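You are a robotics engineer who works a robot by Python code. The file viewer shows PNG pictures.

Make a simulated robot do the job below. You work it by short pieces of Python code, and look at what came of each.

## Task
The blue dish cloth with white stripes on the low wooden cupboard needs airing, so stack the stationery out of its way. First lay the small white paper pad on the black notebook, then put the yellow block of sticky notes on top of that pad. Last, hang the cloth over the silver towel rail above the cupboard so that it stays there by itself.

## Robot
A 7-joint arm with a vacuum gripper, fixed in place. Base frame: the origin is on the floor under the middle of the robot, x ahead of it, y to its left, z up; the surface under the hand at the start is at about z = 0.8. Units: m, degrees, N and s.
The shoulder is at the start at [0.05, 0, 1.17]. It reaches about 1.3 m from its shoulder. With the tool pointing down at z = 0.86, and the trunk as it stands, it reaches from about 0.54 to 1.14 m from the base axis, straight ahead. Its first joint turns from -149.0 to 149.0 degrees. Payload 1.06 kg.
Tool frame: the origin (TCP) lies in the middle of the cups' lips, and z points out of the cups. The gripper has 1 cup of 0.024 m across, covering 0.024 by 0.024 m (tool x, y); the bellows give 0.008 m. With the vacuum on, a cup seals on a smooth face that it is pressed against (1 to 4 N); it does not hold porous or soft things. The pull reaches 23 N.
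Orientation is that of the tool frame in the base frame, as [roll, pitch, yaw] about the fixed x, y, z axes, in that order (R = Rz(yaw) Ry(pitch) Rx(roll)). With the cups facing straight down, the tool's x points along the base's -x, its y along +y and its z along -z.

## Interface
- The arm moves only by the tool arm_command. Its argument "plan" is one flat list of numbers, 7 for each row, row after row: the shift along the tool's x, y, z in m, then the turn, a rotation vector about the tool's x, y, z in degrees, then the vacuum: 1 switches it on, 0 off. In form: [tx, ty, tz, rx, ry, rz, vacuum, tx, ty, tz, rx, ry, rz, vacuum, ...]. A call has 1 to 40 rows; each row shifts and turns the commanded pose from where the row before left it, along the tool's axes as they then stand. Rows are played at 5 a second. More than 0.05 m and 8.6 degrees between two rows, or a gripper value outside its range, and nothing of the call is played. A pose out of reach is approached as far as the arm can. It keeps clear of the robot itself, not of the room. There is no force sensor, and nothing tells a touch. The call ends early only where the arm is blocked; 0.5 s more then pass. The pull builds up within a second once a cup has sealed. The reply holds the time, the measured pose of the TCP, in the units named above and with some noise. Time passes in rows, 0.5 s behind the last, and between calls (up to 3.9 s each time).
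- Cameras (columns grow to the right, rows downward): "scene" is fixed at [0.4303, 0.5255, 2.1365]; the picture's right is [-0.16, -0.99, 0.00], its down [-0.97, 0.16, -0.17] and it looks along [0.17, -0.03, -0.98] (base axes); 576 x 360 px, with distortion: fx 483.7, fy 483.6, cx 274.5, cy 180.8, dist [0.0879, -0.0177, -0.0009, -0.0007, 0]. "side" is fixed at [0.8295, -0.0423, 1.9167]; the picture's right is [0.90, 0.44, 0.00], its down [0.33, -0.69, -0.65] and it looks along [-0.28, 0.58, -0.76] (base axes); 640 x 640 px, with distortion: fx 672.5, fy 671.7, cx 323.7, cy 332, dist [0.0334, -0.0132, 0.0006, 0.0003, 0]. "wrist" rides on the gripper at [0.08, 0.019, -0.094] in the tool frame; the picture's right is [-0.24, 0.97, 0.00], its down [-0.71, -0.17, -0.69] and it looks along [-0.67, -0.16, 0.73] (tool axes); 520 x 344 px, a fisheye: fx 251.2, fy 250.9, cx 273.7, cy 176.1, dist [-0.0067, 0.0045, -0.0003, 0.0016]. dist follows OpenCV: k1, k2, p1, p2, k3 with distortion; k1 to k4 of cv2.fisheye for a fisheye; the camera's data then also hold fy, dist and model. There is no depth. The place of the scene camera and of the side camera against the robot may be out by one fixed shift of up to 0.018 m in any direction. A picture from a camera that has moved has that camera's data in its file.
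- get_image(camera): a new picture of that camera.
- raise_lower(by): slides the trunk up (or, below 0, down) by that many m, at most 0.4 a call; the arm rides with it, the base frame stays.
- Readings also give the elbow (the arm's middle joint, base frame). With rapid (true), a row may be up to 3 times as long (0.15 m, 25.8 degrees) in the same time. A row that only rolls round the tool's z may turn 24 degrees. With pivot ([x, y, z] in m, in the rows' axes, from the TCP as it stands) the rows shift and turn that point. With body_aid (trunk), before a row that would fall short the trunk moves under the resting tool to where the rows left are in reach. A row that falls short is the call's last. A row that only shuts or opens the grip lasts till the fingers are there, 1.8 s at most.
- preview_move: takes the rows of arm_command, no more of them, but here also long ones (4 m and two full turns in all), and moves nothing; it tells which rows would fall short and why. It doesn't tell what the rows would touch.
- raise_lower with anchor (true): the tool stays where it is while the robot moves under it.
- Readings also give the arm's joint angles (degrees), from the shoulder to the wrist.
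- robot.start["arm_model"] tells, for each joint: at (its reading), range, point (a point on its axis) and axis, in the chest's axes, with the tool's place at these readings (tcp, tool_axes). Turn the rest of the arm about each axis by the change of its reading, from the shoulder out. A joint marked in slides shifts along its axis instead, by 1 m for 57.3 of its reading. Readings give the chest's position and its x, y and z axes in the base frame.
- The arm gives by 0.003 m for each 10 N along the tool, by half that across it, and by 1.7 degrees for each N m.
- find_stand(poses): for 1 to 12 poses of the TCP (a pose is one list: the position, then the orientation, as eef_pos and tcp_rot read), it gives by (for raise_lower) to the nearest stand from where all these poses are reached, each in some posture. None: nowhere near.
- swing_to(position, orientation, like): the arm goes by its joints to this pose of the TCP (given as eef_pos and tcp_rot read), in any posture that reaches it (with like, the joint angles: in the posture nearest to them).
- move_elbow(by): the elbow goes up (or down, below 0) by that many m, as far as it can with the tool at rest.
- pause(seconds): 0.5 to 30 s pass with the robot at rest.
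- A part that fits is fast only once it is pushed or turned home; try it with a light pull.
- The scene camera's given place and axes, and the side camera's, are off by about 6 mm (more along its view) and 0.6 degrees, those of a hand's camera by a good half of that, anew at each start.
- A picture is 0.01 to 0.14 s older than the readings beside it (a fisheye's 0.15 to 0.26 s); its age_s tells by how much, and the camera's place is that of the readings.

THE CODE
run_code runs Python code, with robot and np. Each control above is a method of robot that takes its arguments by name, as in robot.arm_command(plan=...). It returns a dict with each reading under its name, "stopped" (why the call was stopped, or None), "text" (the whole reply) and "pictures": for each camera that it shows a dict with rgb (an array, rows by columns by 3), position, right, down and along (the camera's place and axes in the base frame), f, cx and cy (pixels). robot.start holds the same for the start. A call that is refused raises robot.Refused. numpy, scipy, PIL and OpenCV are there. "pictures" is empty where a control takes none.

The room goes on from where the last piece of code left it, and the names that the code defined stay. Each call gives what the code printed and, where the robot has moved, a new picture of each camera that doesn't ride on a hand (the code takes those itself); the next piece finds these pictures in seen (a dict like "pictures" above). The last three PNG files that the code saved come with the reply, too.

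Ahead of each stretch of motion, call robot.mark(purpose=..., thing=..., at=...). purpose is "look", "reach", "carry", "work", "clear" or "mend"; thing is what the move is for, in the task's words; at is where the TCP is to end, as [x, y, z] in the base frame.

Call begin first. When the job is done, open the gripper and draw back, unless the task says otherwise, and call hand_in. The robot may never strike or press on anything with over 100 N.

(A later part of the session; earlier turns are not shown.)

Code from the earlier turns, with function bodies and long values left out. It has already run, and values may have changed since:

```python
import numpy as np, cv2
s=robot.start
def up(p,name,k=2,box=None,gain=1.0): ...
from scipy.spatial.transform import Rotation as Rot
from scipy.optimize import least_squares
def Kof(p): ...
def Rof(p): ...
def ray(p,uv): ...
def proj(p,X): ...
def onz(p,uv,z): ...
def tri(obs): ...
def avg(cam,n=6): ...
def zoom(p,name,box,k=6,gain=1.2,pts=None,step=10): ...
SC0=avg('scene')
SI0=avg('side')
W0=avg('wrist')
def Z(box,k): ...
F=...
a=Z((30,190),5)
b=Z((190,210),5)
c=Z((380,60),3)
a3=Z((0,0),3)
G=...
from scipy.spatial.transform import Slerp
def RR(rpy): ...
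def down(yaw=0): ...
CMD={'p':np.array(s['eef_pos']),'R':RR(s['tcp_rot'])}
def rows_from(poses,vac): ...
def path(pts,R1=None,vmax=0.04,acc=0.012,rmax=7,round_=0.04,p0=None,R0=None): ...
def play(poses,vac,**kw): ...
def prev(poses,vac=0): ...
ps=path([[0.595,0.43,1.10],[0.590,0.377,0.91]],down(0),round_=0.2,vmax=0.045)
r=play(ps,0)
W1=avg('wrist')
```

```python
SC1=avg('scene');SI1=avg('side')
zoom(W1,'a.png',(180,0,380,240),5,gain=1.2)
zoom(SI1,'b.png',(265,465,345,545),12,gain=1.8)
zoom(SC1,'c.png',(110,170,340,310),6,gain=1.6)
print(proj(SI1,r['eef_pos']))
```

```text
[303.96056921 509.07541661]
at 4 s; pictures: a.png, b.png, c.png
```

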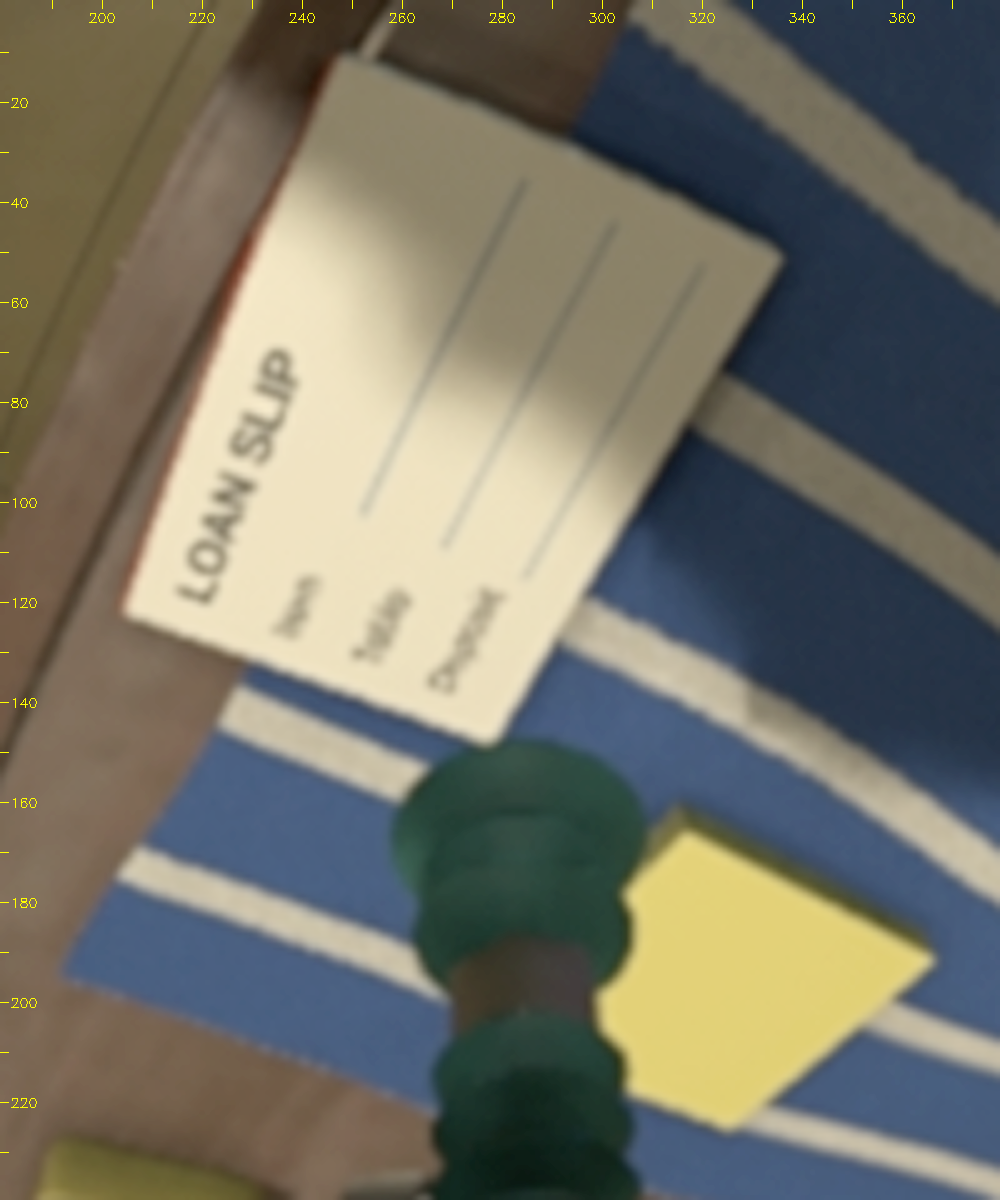

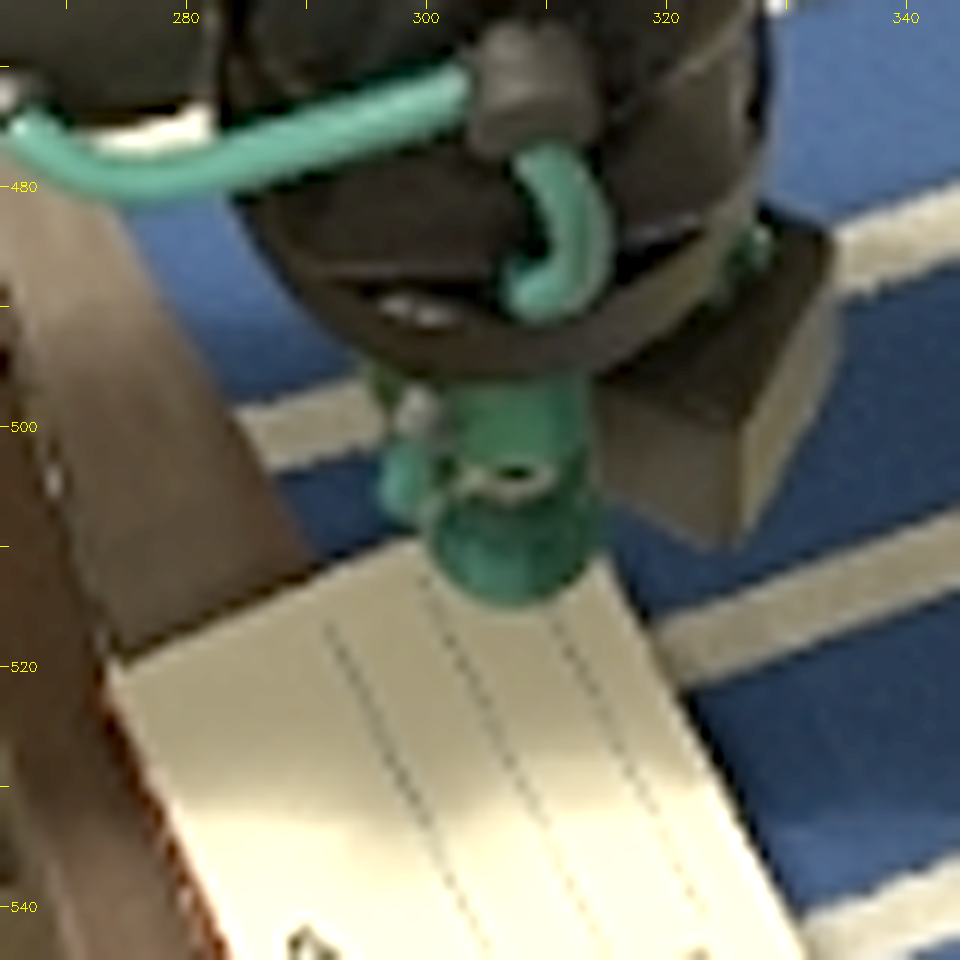

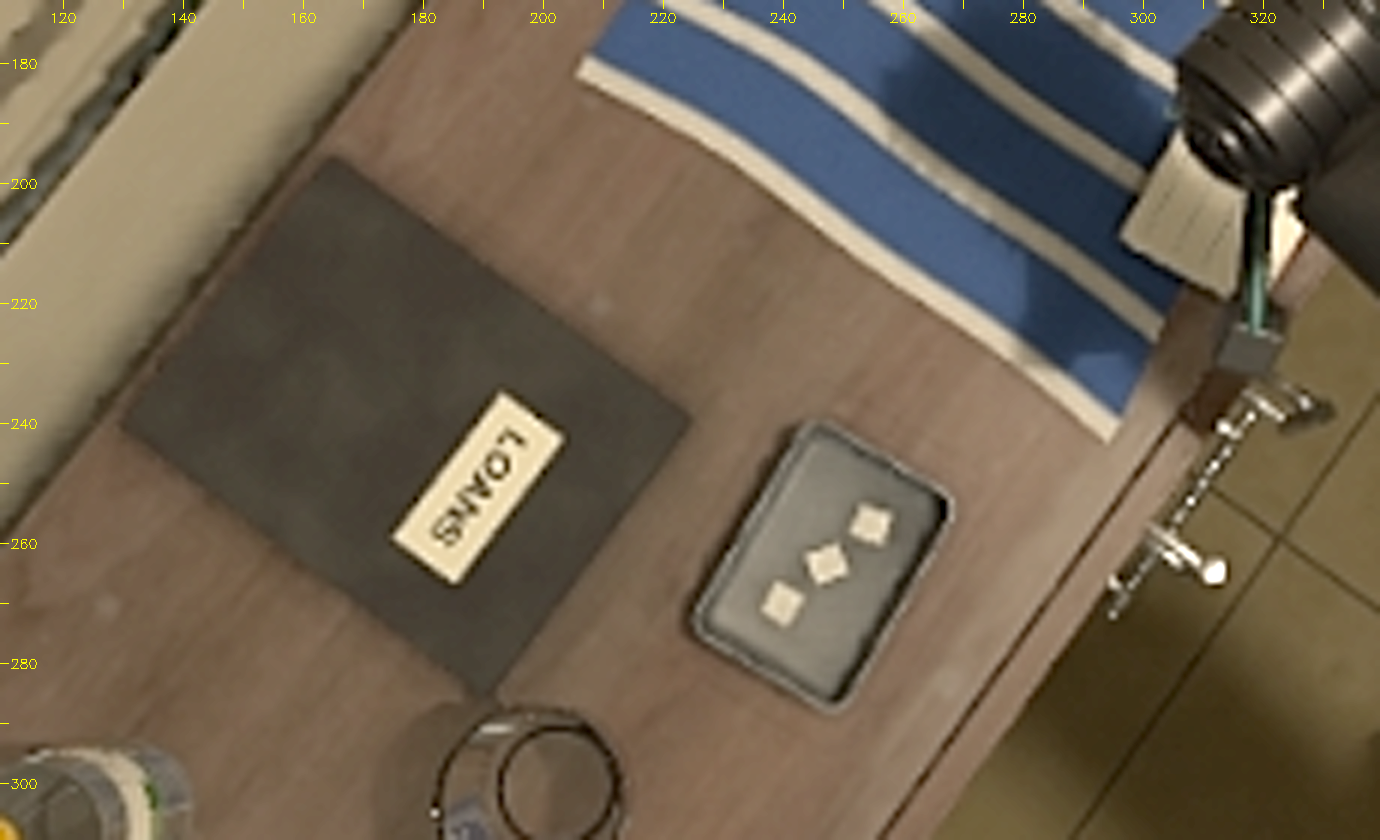

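```python
a=Z((180,0),5);b=Z((265,465),12);c=Z((110,170),6);w3=Z((0,0),3);b5=Z((255,410),5);c6=Z((110,0),6);b2=Z((190,210),5);a6=Z((190,80),6)
OBS=[]
for k,(u,v,w_) in F.items(): OBS+=[(k,'sc',u),(k,'si',v),(k,'w0',w_)]
for k,(u,v) in G.items():
    if k in('lab0','lab1','lab2','lab3','nb_far','nb_near','cup_corner','cap','rail0'): OBS+=[(k,'sc',u),(k,'si',v)]
OBS+=[('pad0','w1',a(494,747)),('pad1','w1',a(122,612)),('pad2','w1',a(337,51)),('pad3','w1',a(786,257)),
('y2','w1',a(688,829)),('y3','w1',a(938,961)),('y0','w1',a(730,1134)),('c1','w1',a(60,974)),('c0','w1',w3(1108,759)),('c3','w1',w3(1538,392)),
('c2','sc',c(1111,444)),('c2','si',b5(83,336)),('c2','w0',c6(325,42)),
('nb2','sc',c(693,418)),('nb2','si',b2(727,984)),('nb3','sc',c(331,154)),('nb3','si',b2(1209,842)),('nb3','w0',c6(1157,195)),
('fr','sc',a3(1230,314)),('fr','w1',w3(410,751)),
('s5','sc',a6(398,182)),('s5','si',b5(1172,688)),('s5','w0',c6(690,703)),('s5','w1',w3(1163,718)),
('s4','sc',a6(336,262)),('s4','si',b5(1102,552)),('s4','w0',c6(733,630)),('s4','w1',w3(1237,667)),
('s3','sc',a6(267,340)),('s3','si',b5(1047,422)),('s3','w0',c6(785,556)),('s3','w1',w3(1315,615)),
('s2','sc',a6(212,429)),('s2','si',b5(973,306)),('s2','w0',c6(822,472)),('s2','w1',w3(1388,548)),
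('s1','sc',a6(160,519)),('s1','si',b5(901,200)),('s1','w0',c6(862,383)),('s1','w1',w3(1459,474)),
('t5','sc',a6(917,523)),('t5','si',b5(354,1006)),('t5','w0',c6(190,495)),('t5','w1',w3(614,517)),
('t4','sc',a6(850,604)),('t4','si',b5(312,856)),('t4','w0',c6(219,418)),('t4','w1',w3(676,425)),
]
VIEW={'sc':SC0,'si':SI0,'w0':W0,'w1':W1}
CAMP=np.array([0.08,0.019,-0.094])
Rt0=RR(s['tcp_rot']).as_matrix()
Rtc=Rt0.T@Rof(s['pictures']['wrist'])
def toolpose(p):
    Rt=Rof(p)@np.linalg.inv(Rtc); return p['position']-Rt@CAMP,Rt
KNOWN=[('si',np.array(s['eef_pos']),np.array([426.5,128.3])),('si',np.array(r['eef_pos']),b(513,530)),('w1',toolpose(W1)[0],a(518,838))]
def corr(p,x,kind):
    q=dict(p);R=Rof(p)
    o={'sc':3,'si':9,'w':15}[kind]
    q['position']=p['position']+R@x[o:o+3]+(x[:3] if kind!='w' else 0)
    R=R@Rot.from_rotvec(x[o+3:o+6]).as_matrix()
    q['right'],q['down'],q['along']=R.T
    return q
def kind(v): return v if v in('sc','si') else 'w'
LEVEL=[['pad0','pad1','pad2','pad3'],['y0','y1','y2','y3'],['c0','c1','c2','c3','s1','s2','s3','s4','s5','t4','t5'],['lab0','lab1','lab2','lab3','nb_far','nb_near','nb2','nb3']]
def BA():
    names=sorted({o[0] for o in OBS});X0=[tri([(VIEW[v],uv) for n,v,uv in OBS if n==k])[0] for k in names]
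    sig=np.r_[[.009]*3,[.004,.004,.008],[np.radians(.45)]*3,[.004,.004,.008],[np.radians(.45)]*3,[.0025,.0025,.004],[np.radians(.3)]*3]
    def res(x):
        V={v:corr(p,x,kind(v)) for v,p in VIEW.items()};X=dict(zip(names,x[21:].reshape(-1,3)))
        e=[x[:21]/sig]
        for v in V:
            oo=[o for o in OBS if o[1]==v]
            if oo: e.append(((proj(V[v],[X[o[0]] for o in oo])-np.array([o[2] for o in oo]))/(0.4 if v in('sc','si') else 0.7)).ravel())
        for v,P,uv in KNOWN: e.append((proj(V[v],P)-uv)/0.7)
        for L in LEVEL:
            z=np.array([X[k][2] for k in L]);e.append((z-z.mean())/0.001)
        return np.concatenate(e)
    sol=least_squares(res,np.r_[np.zeros(21),np.ravel(X0)],loss='soft_l1',x_scale=0.01)
    sd=np.sqrt(np.diag(np.linalg.inv(sol.jac.T@sol.jac)))
    print('rms',np.sqrt(np.mean(sol.fun**2)),'cam/sig',(sol.x[:21]/sig).round(1))
    return sol.x[:21],dict(zip(names,sol.x[21:].reshape(-1,3))),dict(zip(names,sd[21:].reshape(-1,3)))
XC,PT,SD=BA()
for k in PT: print(k,PT[k].round(4),(SD[k]*1000).round(1))
for L in LEVEL: print(L[0],np.mean([PT[k] for k in L],0).round(4))
for L in LEVEL[:2]: print([np.linalg.norm(PT[L[i]]-PT[L[i-1]]).round(4) for i in range(4)])
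```

```text
rms 0.4973465510504284 cam/sig [-0.4 -0.1  1.4  0.1 -0.5 -1.1 -0.1  1.1 -0.2 -0.5 -0.2  0.5 -1.2  0.1
  0.8 -1.5 -0.   0.9  0.5 -0.1  1.2]
c0 [0.9088 0.462  0.8015] [2.1 1.3 2. ]
c1 [0.6987 0.243  0.8016] [1.8 0.9 2. ]
c2 [0.4761 0.4465 0.8017] [1.5 1.  2.1]
c3 [0.6878 0.6671 0.8019] [1.8 1.2 2. ]
cap [0.3874 0.9103 1.0131] [2.  2.3 3.6]
cup_corner [0.4168 1.0512 0.7955] [2.7 3.4 5.4]
fr [0.8208 0.0466 0.7962] [2.9 2.1 3. ]
lab0 [0.5443 0.7194 0.8105] [1.8 1.5 3.1]
lab1 [0.5196 0.6944 0.8106] [1.8 1.5 3.1]
lab2 [0.4614 0.7526 0.8107] [1.9 1.7 3.2]
lab3 [0.4873 0.7774 0.8106] [2.  1.7 3.2]
nb2 [0.5185 0.6336 0.8097] [1.7 1.6 3.2]
nb3 [0.667  0.7821 0.8097] [2.1 1.8 3.2]
nb_far [0.5601 0.8935 0.8099] [2.4 2.1 3.2]
nb_near [0.41   0.7431 0.8103] [1.9 1.6 3.1]
pad0 [0.6513 0.3617 0.8108] [1.6 0.7 2. ]
pad1 [0.6055 0.304  0.8104] [1.5 0.8 2. ]
pad2 [0.5231 0.3696 0.8106] [1.3 0.7 2.1]
pad3 [0.5689 0.4273 0.8107] [1.4 0.7 2.1]
rail0 [0.5156 0.8747 1.2445] [1.6 2.5 2.6]
s1 [0.7286 0.6307 0.8017] [1.8 1.2 2. ]
s2 [0.7677 0.5998 0.8019] [1.9 1.2 2. ]
s3 [0.8068 0.5673 0.8018] [1.9 1.2 2. ]
s4 [0.8395 0.5287 0.8014] [2.  1.2 2. ]
s5 [0.8755 0.4921 0.8011] [2.  1.3 2.1]
t4 [0.6357 0.3124 0.8018] [1.6 0.8 2. ]
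t5 [0.6685 0.275  0.8018] [1.7 0.9 2. ]
y0 [0.7888 0.3942 0.8114] [1.8 1.  2. ]
y1 [0.7344 0.3404 0.8109] [1.7 1.  2.1]
y2 [0.6807 0.3949 0.8108] [1.6 0.7 2. ]
y3 [0.7351 0.4487 0.8109] [1.7 0.9 2. ]
pad0 [0.5872 0.3656 0.8106]
y0 [0.7348 0.3946 0.811 ]
c0 [0.7358 0.475  0.8017]
lab0 [0.521  0.7495 0.8103]
[np.float64(0.1053), np.float64(0.0736), np.float64(0.1052), np.float64(0.0736)]
[np.float64(0.0765), np.float64(0.0765), np.float64(0.0765), np.float64(0.0765)]
at 4 s; pictures: none, as the robot has not moved
```

```python
PADC=np.mean([PT[k] for k in LEVEL[0]],0)
tg=np.array([PADC[0],PADC[1],0.8065])
ps=path([[tg[0],tg[1],0.85],tg],vmax=0.025,acc=0.006)
robot.mark(purpose='reach',thing='small white paper pad',at=tg.tolist())
vac=[0]*(len(ps)-2)+[1,1]
r=play(ps,vac)
W2=avg('wrist',3)
zoom(W2,'a.png',(0,0,520,344),3,gain=1.0,step=20)
```

```text
t: 6.0
eef_pos: [0.5872, 0.3657, 0.8093]
tcp_rot: [180.0, 0.2, -180.0]
joint angles: [-34.3, 75.5, 4.7, 6.2, -0.1, -75.3, 34.4]
elbow: [0.5064, 0.3112, 1.0277]
joints allow a turn about the tool's z of: [130.0, -200.0]
trunk travel left (down, up): [-0.665, 0.045]
chest position: [-0.0006, -0.0006, 1.17]
chest axes: [[1.0, 0.0, 0.0006], [0.0, 1.0, 0.0003], [-0.0006, -0.0003, 1.0]]
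stopped None cmd [0.5872 0.3656 0.8065] err mm [0.  0.1 2.8]
at 6 s; pictures: scene, side, a.png
```

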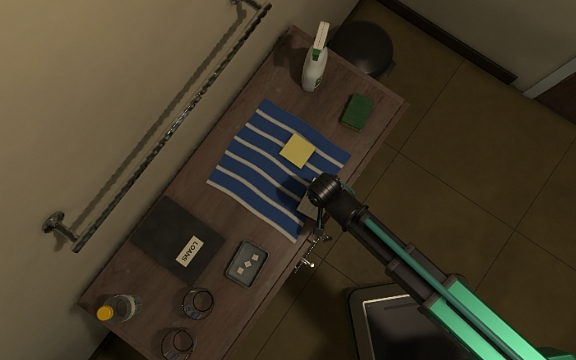

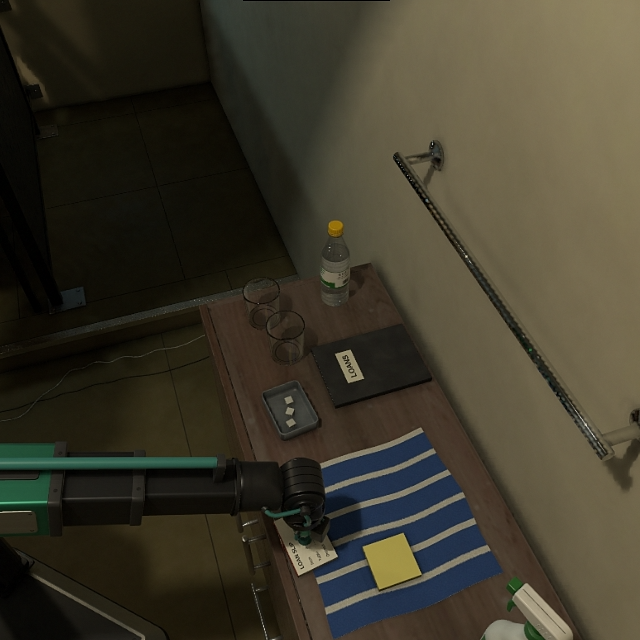

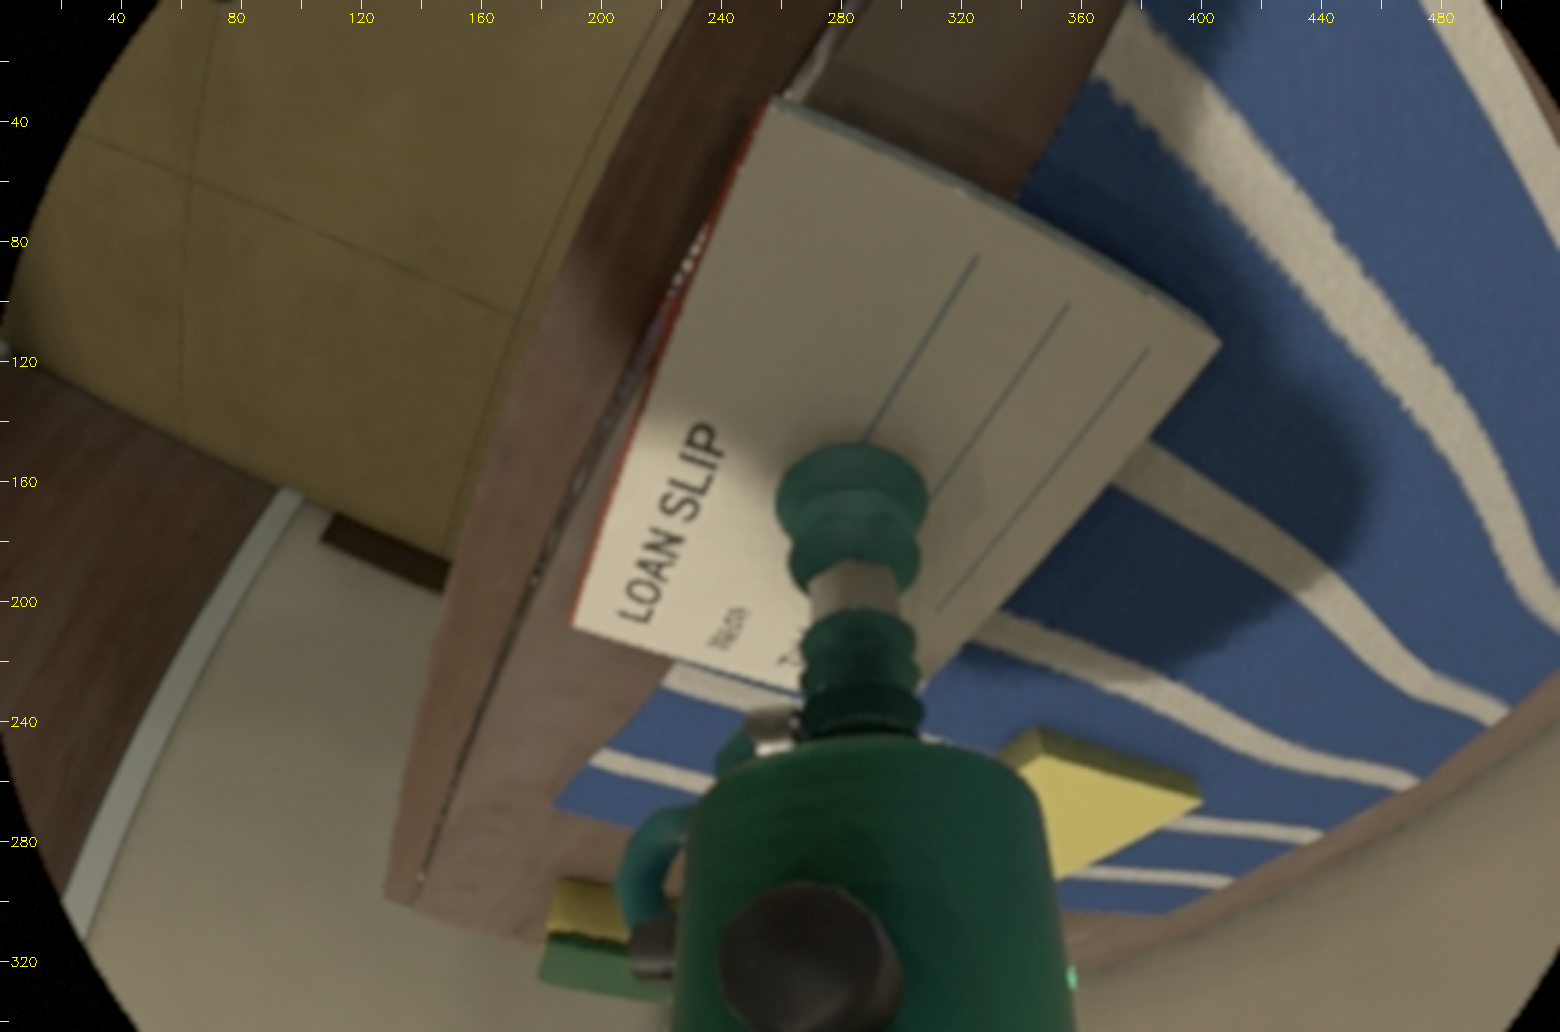

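```python
NBC=np.mean([PT[k] for k in('nb2','nb3','nb_far','nb_near')],0)
def angxy(v): return np.degrees(np.arctan2(v[1],v[0]))
a_pad=angxy(PT['pad2']-PT['pad1']+PT['pad3']-PT['pad0']); a_nb=angxy(PT['nb_near']-PT['nb2']+PT['nb_far']-PT['nb3'])
a_y=angxy(PT['y2']-PT['y1']+PT['y3']-PT['y0'])
print(NBC,a_pad,a_nb,a_y)
YAW1=a_nb-a_pad
p0=CMD['p'].copy()
ps=[(p0,CMD['R'])]+path([[p0[0],p0[1],0.89],[NBC[0],NBC[1],0.89],[NBC[0],NBC[1],0.84]],down(YAW1),vmax=0.04,acc=0.008,round_=0.06)
prev(ps,1)
robot.mark(purpose='carry',thing='small white paper pad',at=[NBC[0],NBC[1],0.819])
r=play(ps,1)
W3=avg('wrist',4)
zoom(W3,'a.png',(0,0,520,344),3,gain=1.0,step=20)
```

```text
[0.53889214 0.76310008 0.80990177] 141.48026774831825 134.26745757293176 134.58806903106077
19 every row is in reach
t: 10.2
eef_pos: [0.5396, 0.7629, 0.8382]
tcp_rot: [179.8, 0.2, 172.6]
joint angles: [-57.3, 81.4, 11.8, 13.1, -0.2, -81.0, 64.8]
elbow: [0.4835, 0.6798, 1.0453]
joints allow a turn about the tool's z of: [100.0, -230.0]
trunk travel left (down, up): [-0.665, 0.045]
chest position: [0.0003, 0.0006, 1.1697]
chest axes: [[1.0, 0.0, 0.0], [0.0, 1.0, -0.0002], [0.0, 0.0002, 1.0]]
stopped None cmd [0.5389 0.7631 0.84  ] err mm [ 0.7 -0.2 -1.8]
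at 10 s; pictures: scene, side, a.png
```

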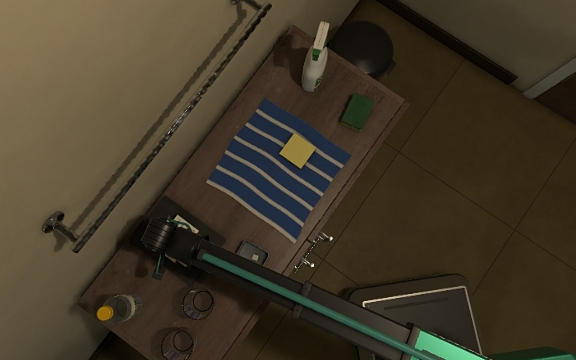

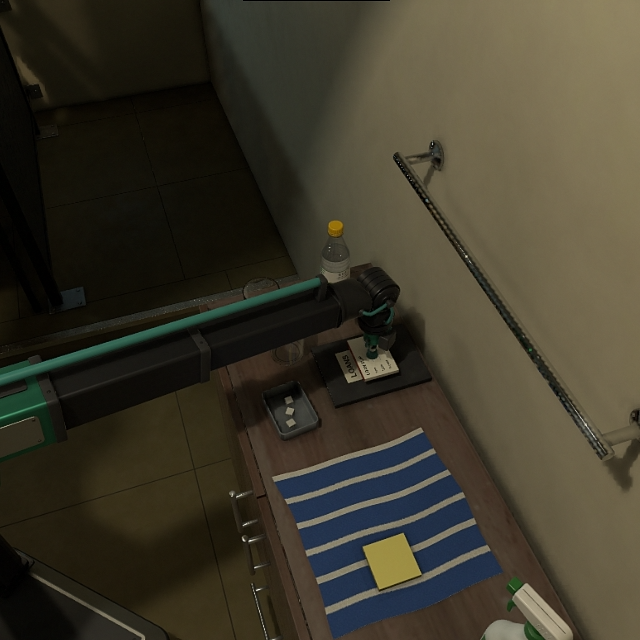

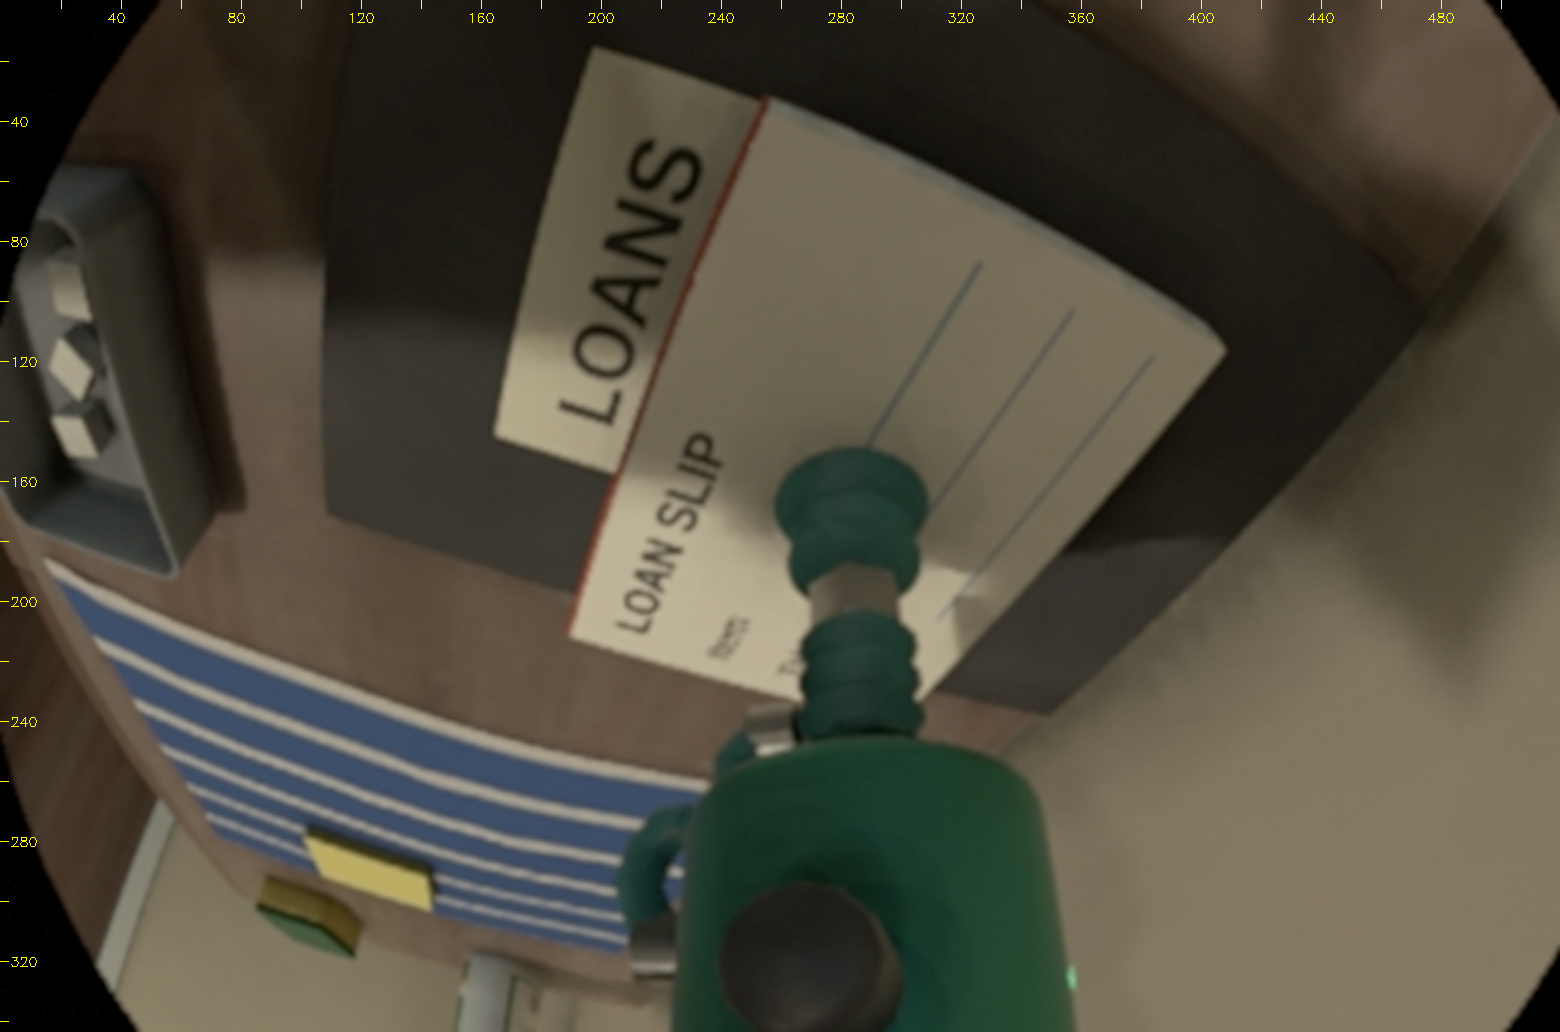

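```python
VIEW['w3']=W3;VIEW['w2']=W2
OBS+=[('lab2','w3',w3(594,45)),('lab1','w3',w3(494,435)),('nb2','w3',w3(327,514)),('nb3','w3',w3(1049,716)),('nb_far','w3',w3(1426,317)),('c2','w3',w3(45,558)),
('y2','w2',w3(1043,754)),('y3','w2',w3(1205,802)),('c1','w2',w3(553,806)),('t5','w2',w3(594,757)),('t4','w2',w3(667,678)),('fr','w2',w3(383,897)),('y1','w3',w3(316,869)),('y0','w3',w3(434,911))]
XC,PT,SD=BA()
for L in LEVEL: print(L[0],np.mean([PT[k] for k in L],0).round(4),SD[L[0]].round(4))
print(toolpose(W3)[0],toolpose(W2)[0])
NBC=np.mean([PT[k] for k in('nb2','nb3','nb_far','nb_near')],0);print(NBC)
q=corr(W3,XC,'w');Pt=toolpose(W3)[0]
for dz in (-.002,0,.002,.004):
    P=onz(q,[w3(769,96),w3(1228,350),w3(569,636)],Pt[2]+dz);print(dz,np.linalg.norm(P[0]-P[1]).round(4),np.linalg.norm(P[0]-P[2]).round(4),((P[1]+P[2])/2-Pt).round(4))
```

```text
rms 0.5969057170354855 cam/sig [-0.3 -0.5  1.3  0.1 -0.4 -1.5 -0.1  0.8 -0.3 -0.4  0.   0.3 -0.7  0.1
  0.6 -1.6 -0.   1.   0.5  0.1  1.2]
pad0 [0.5879 0.3655 0.8093] [0.0013 0.0007 0.0017]
y0 [0.7358 0.3948 0.8094] [0.0015 0.0009 0.0016]
c0 [0.7367 0.4753 0.8005] [0.0017 0.0009 0.0016]
lab0 [0.521  0.7499 0.8108] [0.0014 0.0011 0.0018]
[0.53969768 0.76376127 0.84011957] [0.58625632 0.36574057 0.80946984]
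[0.5388848  0.76381274 0.81045868]
-0.002 0.0764 0.1103 [ 0.0038 -0.0006 -0.002 ]
0 0.0748 0.1079 [ 0.0021 -0.      0.    ]
0.002 0.0731 0.1056 [0.0004 0.0005 0.002 ]
0.004 0.0715 0.1032 [-0.0013  0.001   0.004 ]
at 10 s; pictures: none, as the robot has not moved
```

```python
tg=np.array([NBC[0],NBC[1],0.8165])
robot.mark(purpose='carry',thing='small white paper pad',at=tg.tolist())
ps=path([tg],vmax=0.012,acc=0.004)
n=len(ps);ps+=[ps[-1]]*2
r=play(ps,[1]*(n+1)+[0])
W4=avg('wrist',4);print(toolpose(W4)[0])
zoom(W4,'a.png',(0,0,520,344),3,gain=1.0,step=20)
```

```text
t: 11.9
eef_pos: [0.5397, 0.7635, 0.8167]
tcp_rot: [-179.7, 0.3, 172.6]
joint angles: [-57.4, 79.9, 12.0, 13.3, -0.4, -80.0, 64.9]
elbow: [0.4857, 0.6806, 1.0241]
joints allow a turn about the tool's z of: [100.0, -230.0]
trunk travel left (down, up): [-0.665, 0.045]
chest position: [0.0, 0.0001, 1.1696]
chest axes: [[1.0, 0.0, 0.0003], [0.0, 1.0, 0.0003], [-0.0003, -0.0003, 1.0]]
stopped None cmd [0.5389 0.7638 0.8165] err mm [ 0.8 -0.3  0.2]
[0.54052193 0.76436925 0.81632342]
at 12 s; pictures: scene, side, a.png
```

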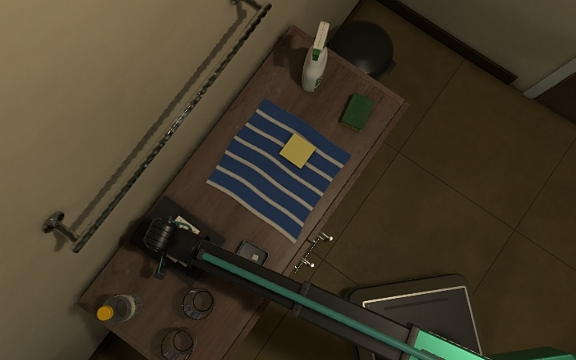

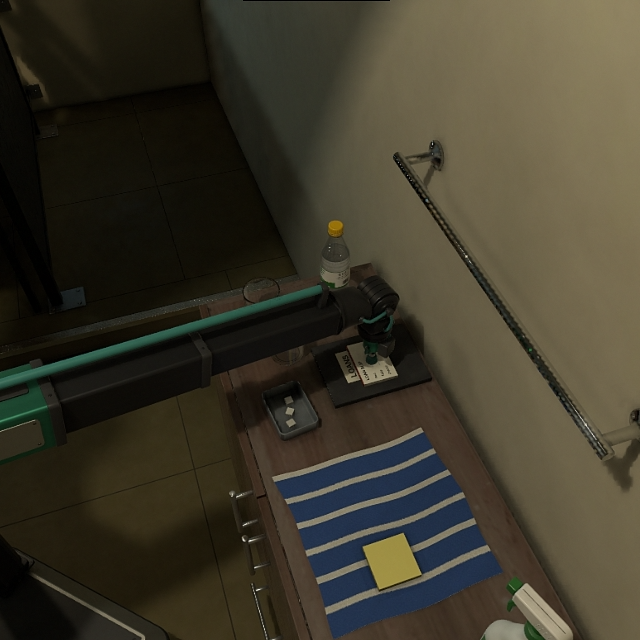

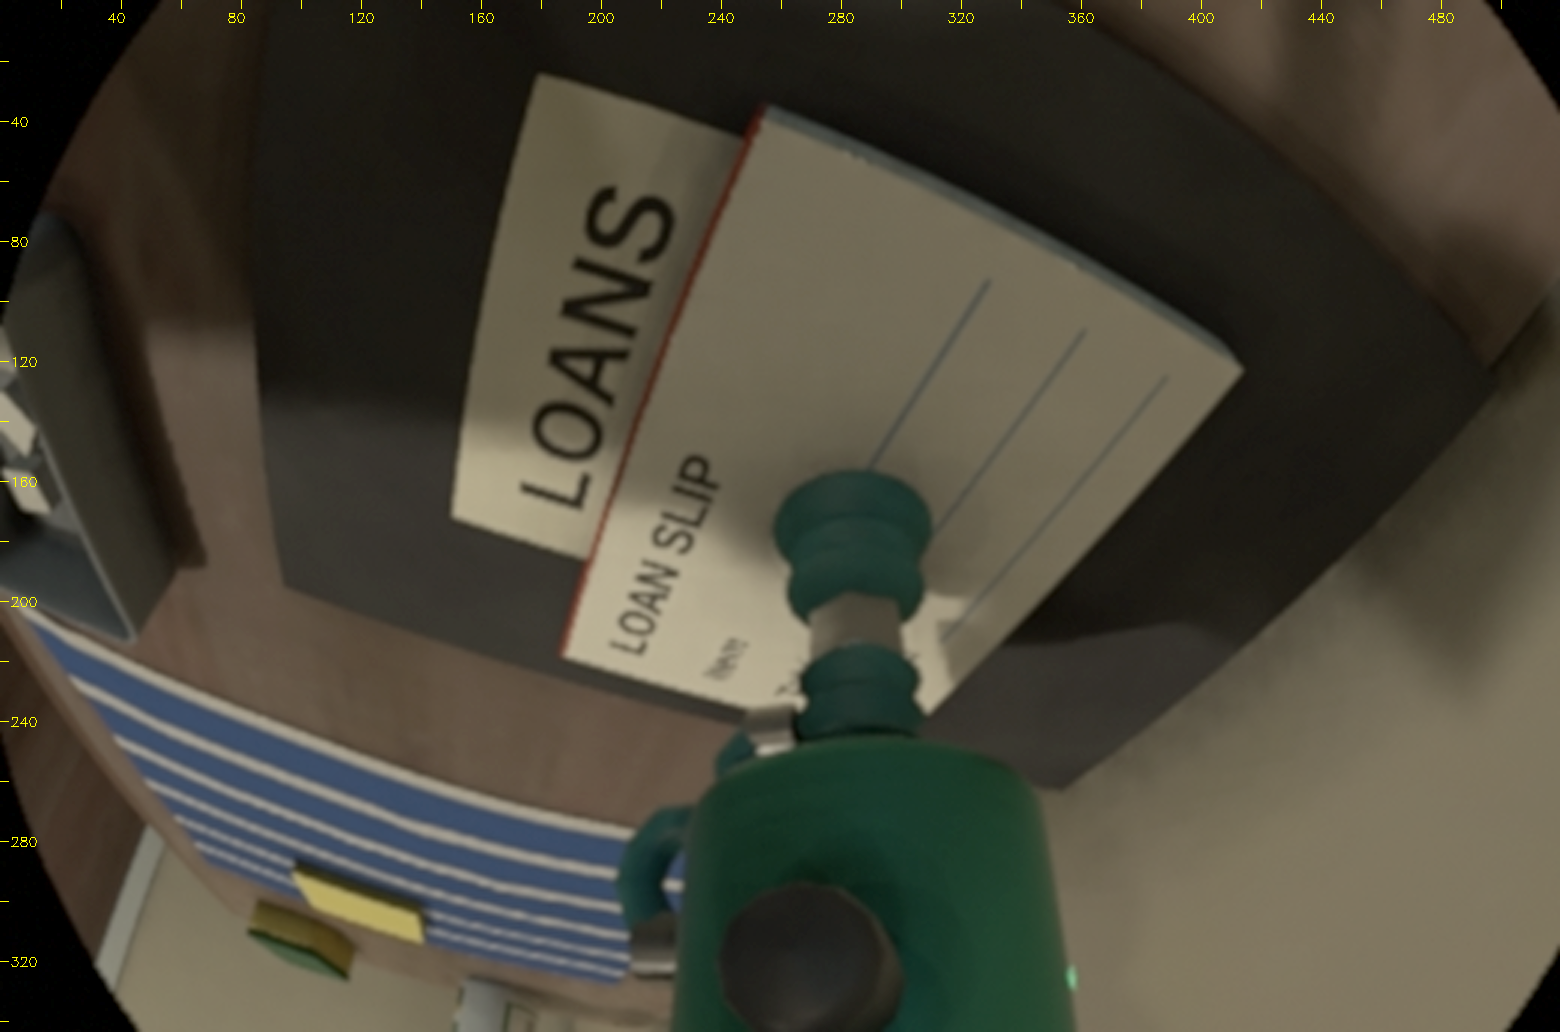

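```python
YC=np.mean([PT[k] for k in LEVEL[1]],0)
p0=CMD['p'].copy()
ps=path([[p0[0],p0[1],0.885],[YC[0],YC[1],0.885],[YC[0],YC[1],0.835]],vmax=0.04,acc=0.008,round_=0.06)
prev(ps)
robot.mark(purpose='reach',thing='yellow block of sticky notes',at=[YC[0],YC[1],0.807])
r=play(ps,0)
W5=avg('wrist',4);print(toolpose(W5)[0])
SC2=avg('scene');SI2=avg('side')
zoom(W5,'a.png',(0,0,520,344),3,gain=1.0,step=20)
zoom(SI2,'b.png',(300,310,450,420),8,gain=1.4)
zoom(SC2,'c.png',(120,185,240,295),8,gain=1.4)
```

```text
18 every row is in reach
t: 15.9
eef_pos: [0.7347, 0.3941, 0.8336]
tcp_rot: [-179.8, 0.2, 172.6]
joint angles: [-30.0, 79.7, 8.7, 9.8, -0.2, -79.7, 37.4]
elbow: [0.6479, 0.3451, 1.0458]
joints allow a turn about the tool's z of: [130.0, -210.0]
trunk travel left (down, up): [-0.665, 0.045]
chest position: [0.0003, 0.0005, 1.1697]
chest axes: [[1.0, 0.0, 0.0], [0.0, 1.0, -0.0001], [0.0, 0.0001, 1.0]]
stopped None cmd [0.7358 0.3948 0.835 ] err mm [-1.1 -0.7 -1.4]
[0.73626531 0.3938987  0.83413239]
at 16 s; pictures: scene, side, a.png, b.png, c.png
```

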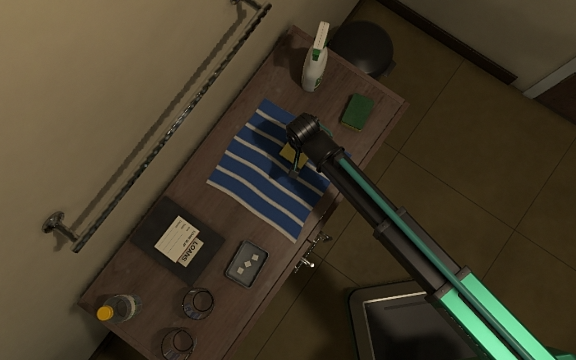

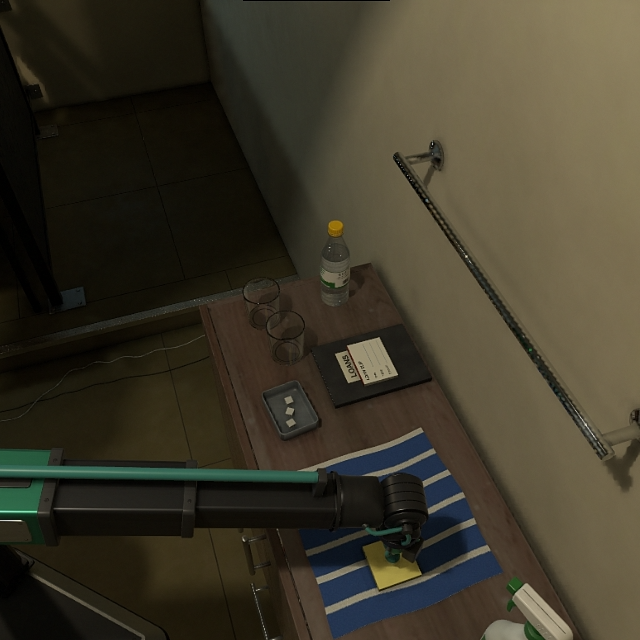

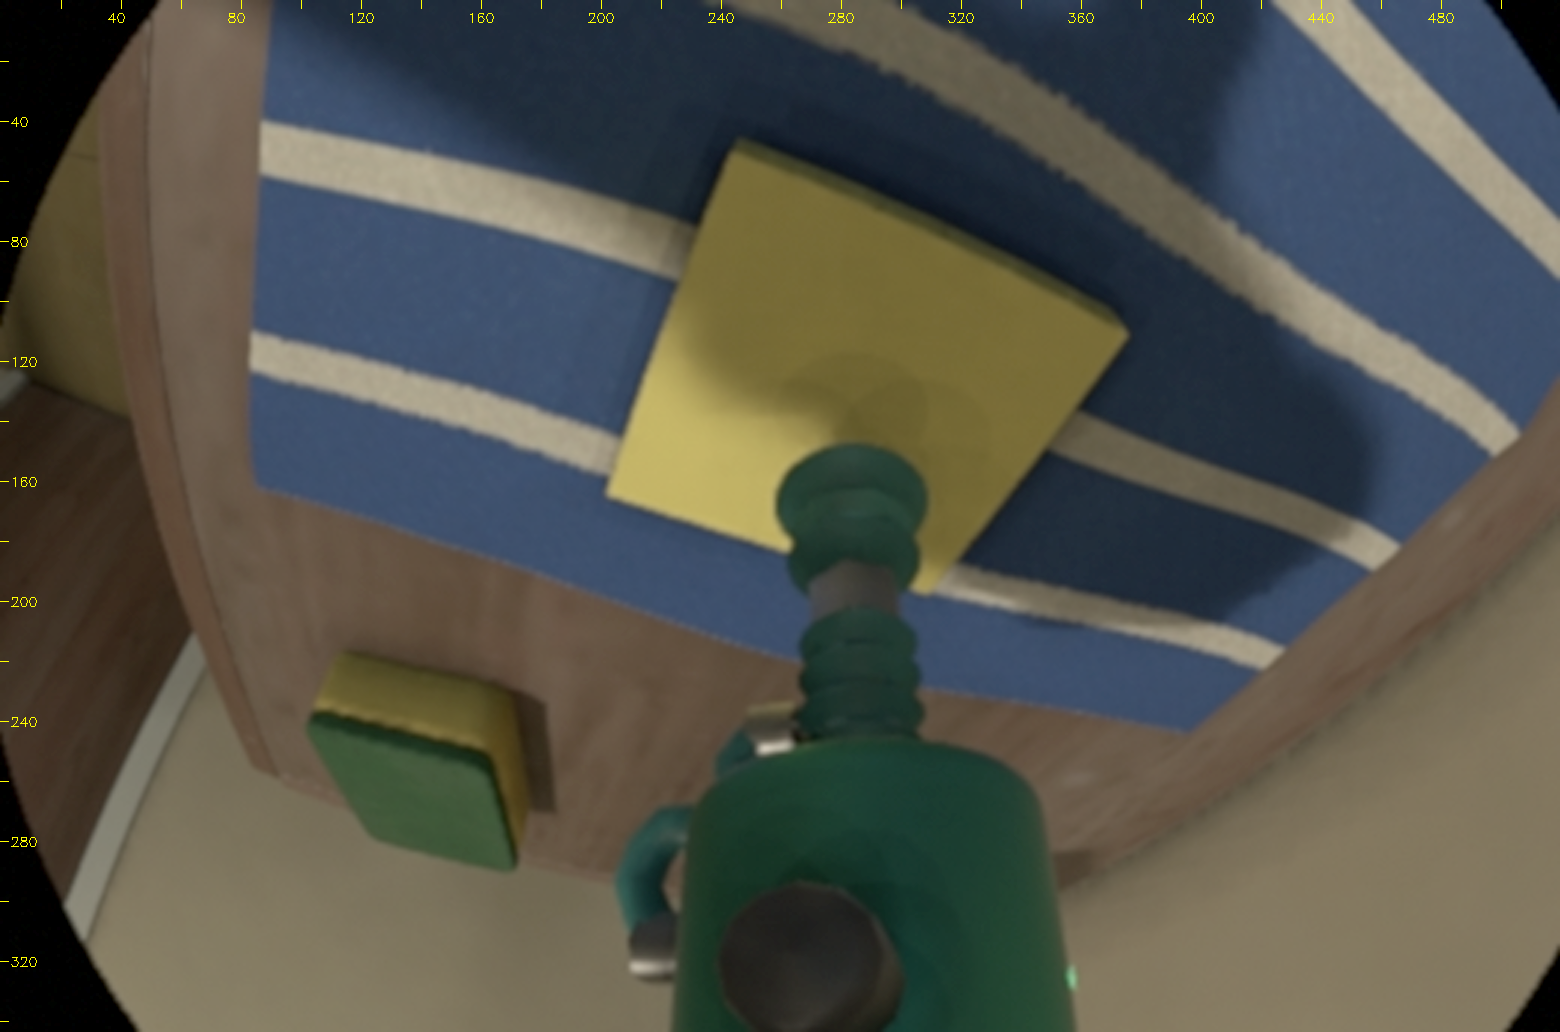

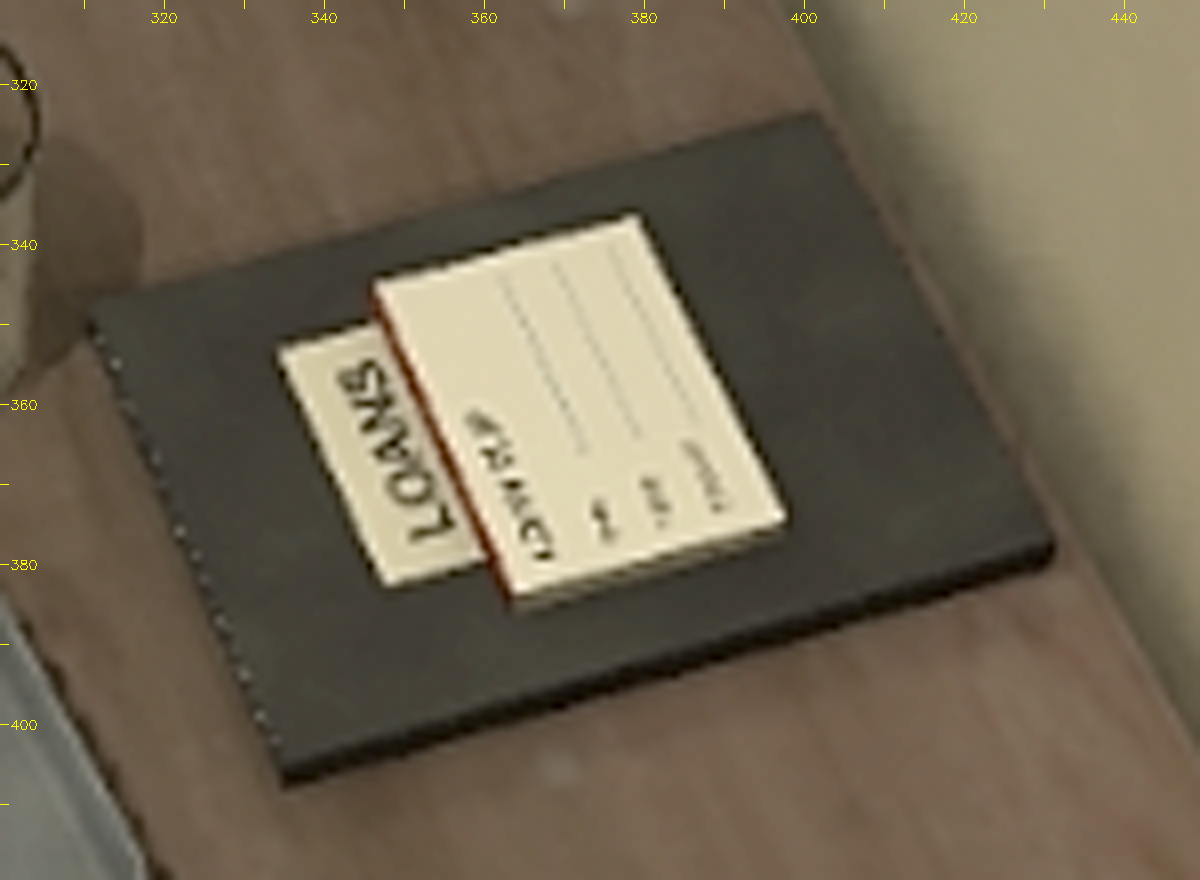

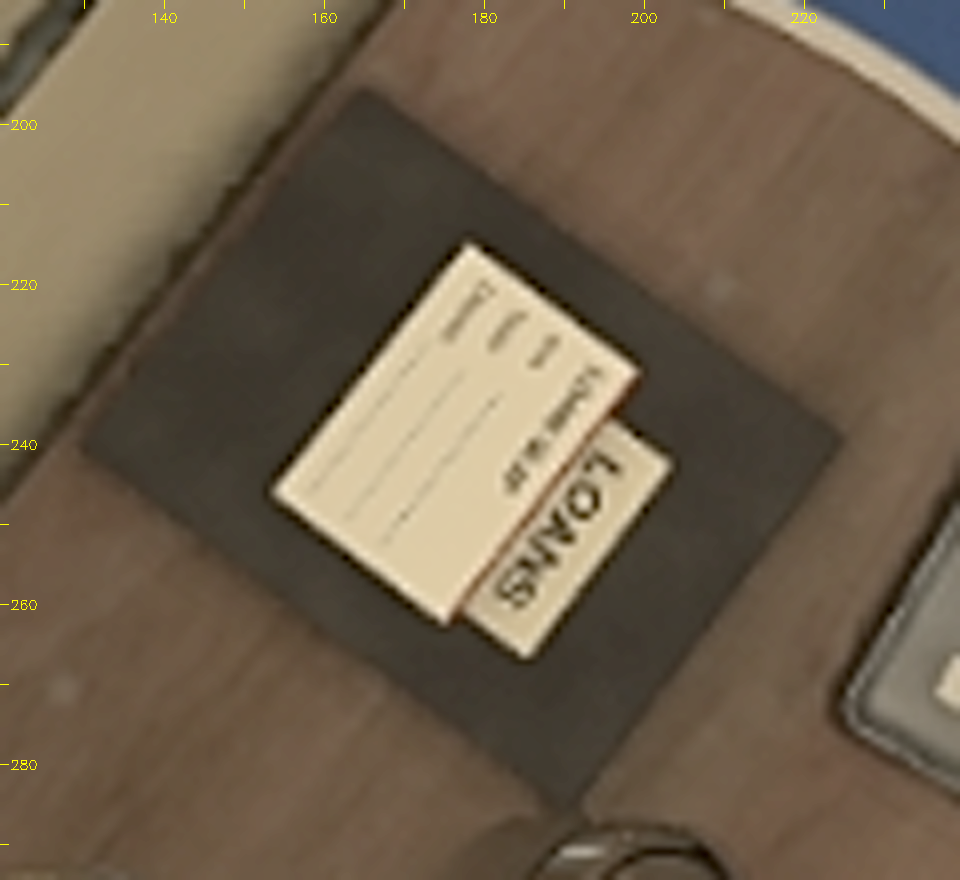

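```python
VIEW['w5']=W5
b=Z((300,310),8);c=Z((120,185),8)
OBS+=[('y2','w5',w3(733,151)),('y3','w5',w3(1131,335)),('y1','w5',w3(605,495)),('y0','w5',w3(929,596)),('c1','w5',w3(254,485)),('c0','w5',w3(1194,733)),('t5','w5',w3(249,350)),('t4','w5',w3(260,147)),('s5','w5',w3(1276,660)),('s4','w5',w3(1388,559)),
('q0','sc',c(469,240)),('q1','sc',c(641,371)),('q2','sc',c(445,627)),('q3','sc',c(270,492)),
('q0','si',b(789,517)),('q1','si',b(513,596)),('q2','si',b(373,284)),('q3','si',b(637,213))]
LEVEL.append(['q0','q1','q2','q3'])
XC,PT,SD=BA()
for L in LEVEL: print(L[0],np.mean([PT[k] for k in L],0).round(4),SD[L[0]].round(4))
YC=np.mean([PT[k] for k in LEVEL[1]],0);QC=np.mean([PT[k] for k in LEVEL[4]],0)
print(angxy(PT['q2']-PT['q1']+PT['q3']-PT['q0']),angxy(PT['y2']-PT['y1']+PT['y3']-PT['y0']))
tg=np.array([YC[0],YC[1],YC[2]-0.003]);print(tg)
assert abs(tg[2]-0.807)<0.004
ps=path([tg],vmax=0.012,acc=0.004)
robot.mark(purpose='reach',thing='yellow block of sticky notes',at=tg.tolist())
r=play(ps,[0]*(len(ps)-2)+[1,1])
W6=avg('wrist',3);print(toolpose(W6)[0])
zoom(W6,'a.png',(0,0,520,344),3,gain=1.0,step=20)
```

```text
rms 0.6153534332548934 cam/sig [-0.3 -0.5  1.3  0.  -0.2 -1.6 -0.   0.8 -0.4 -0.3  0.1  0.1 -0.8  0.1
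  0.4 -1.6 -0.1  1.1  0.3  0.1  1.2]
pad0 [0.5886 0.3652 0.8082] [0.0011 0.0006 0.0015]
y0 [0.737  0.3947 0.8088] [0.0012 0.0006 0.0013]
c0 [0.7376 0.4752 0.8001] [0.0014 0.0008 0.0014]
lab0 [0.5213 0.7498 0.8105] [0.0013 0.001  0.0017]
q0 [0.5417 0.7642 0.8207] [0.0013 0.0012 0.0022]
134.0820977898295 134.5506997790058
[0.7369589  0.39470335 0.80578159]
t: 17.5
eef_pos: [0.7365, 0.395, 0.8076]
tcp_rot: [-179.8, 0.3, 172.6]
joint angles: [-29.9, 77.9, 8.9, 10.0, -0.2, -77.8, 37.4]
elbow: [0.65, 0.3467, 1.0239]
joints allow a turn about the tool's z of: [130.0, -210.0]
trunk travel left (down, up): [-0.665, 0.045]
chest position: [-0.0002, 0.0003, 1.1698]
chest axes: [[1.0, 0.0, 0.0005], [0.0, 1.0, 0.0001], [-0.0005, -0.0001, 1.0]]
stopped None cmd [0.737  0.3947 0.8058] err mm [-0.5  0.3  1.8]
[0.7379213  0.39406126 0.80977624]
at 18 s; pictures: scene, side, a.png
```

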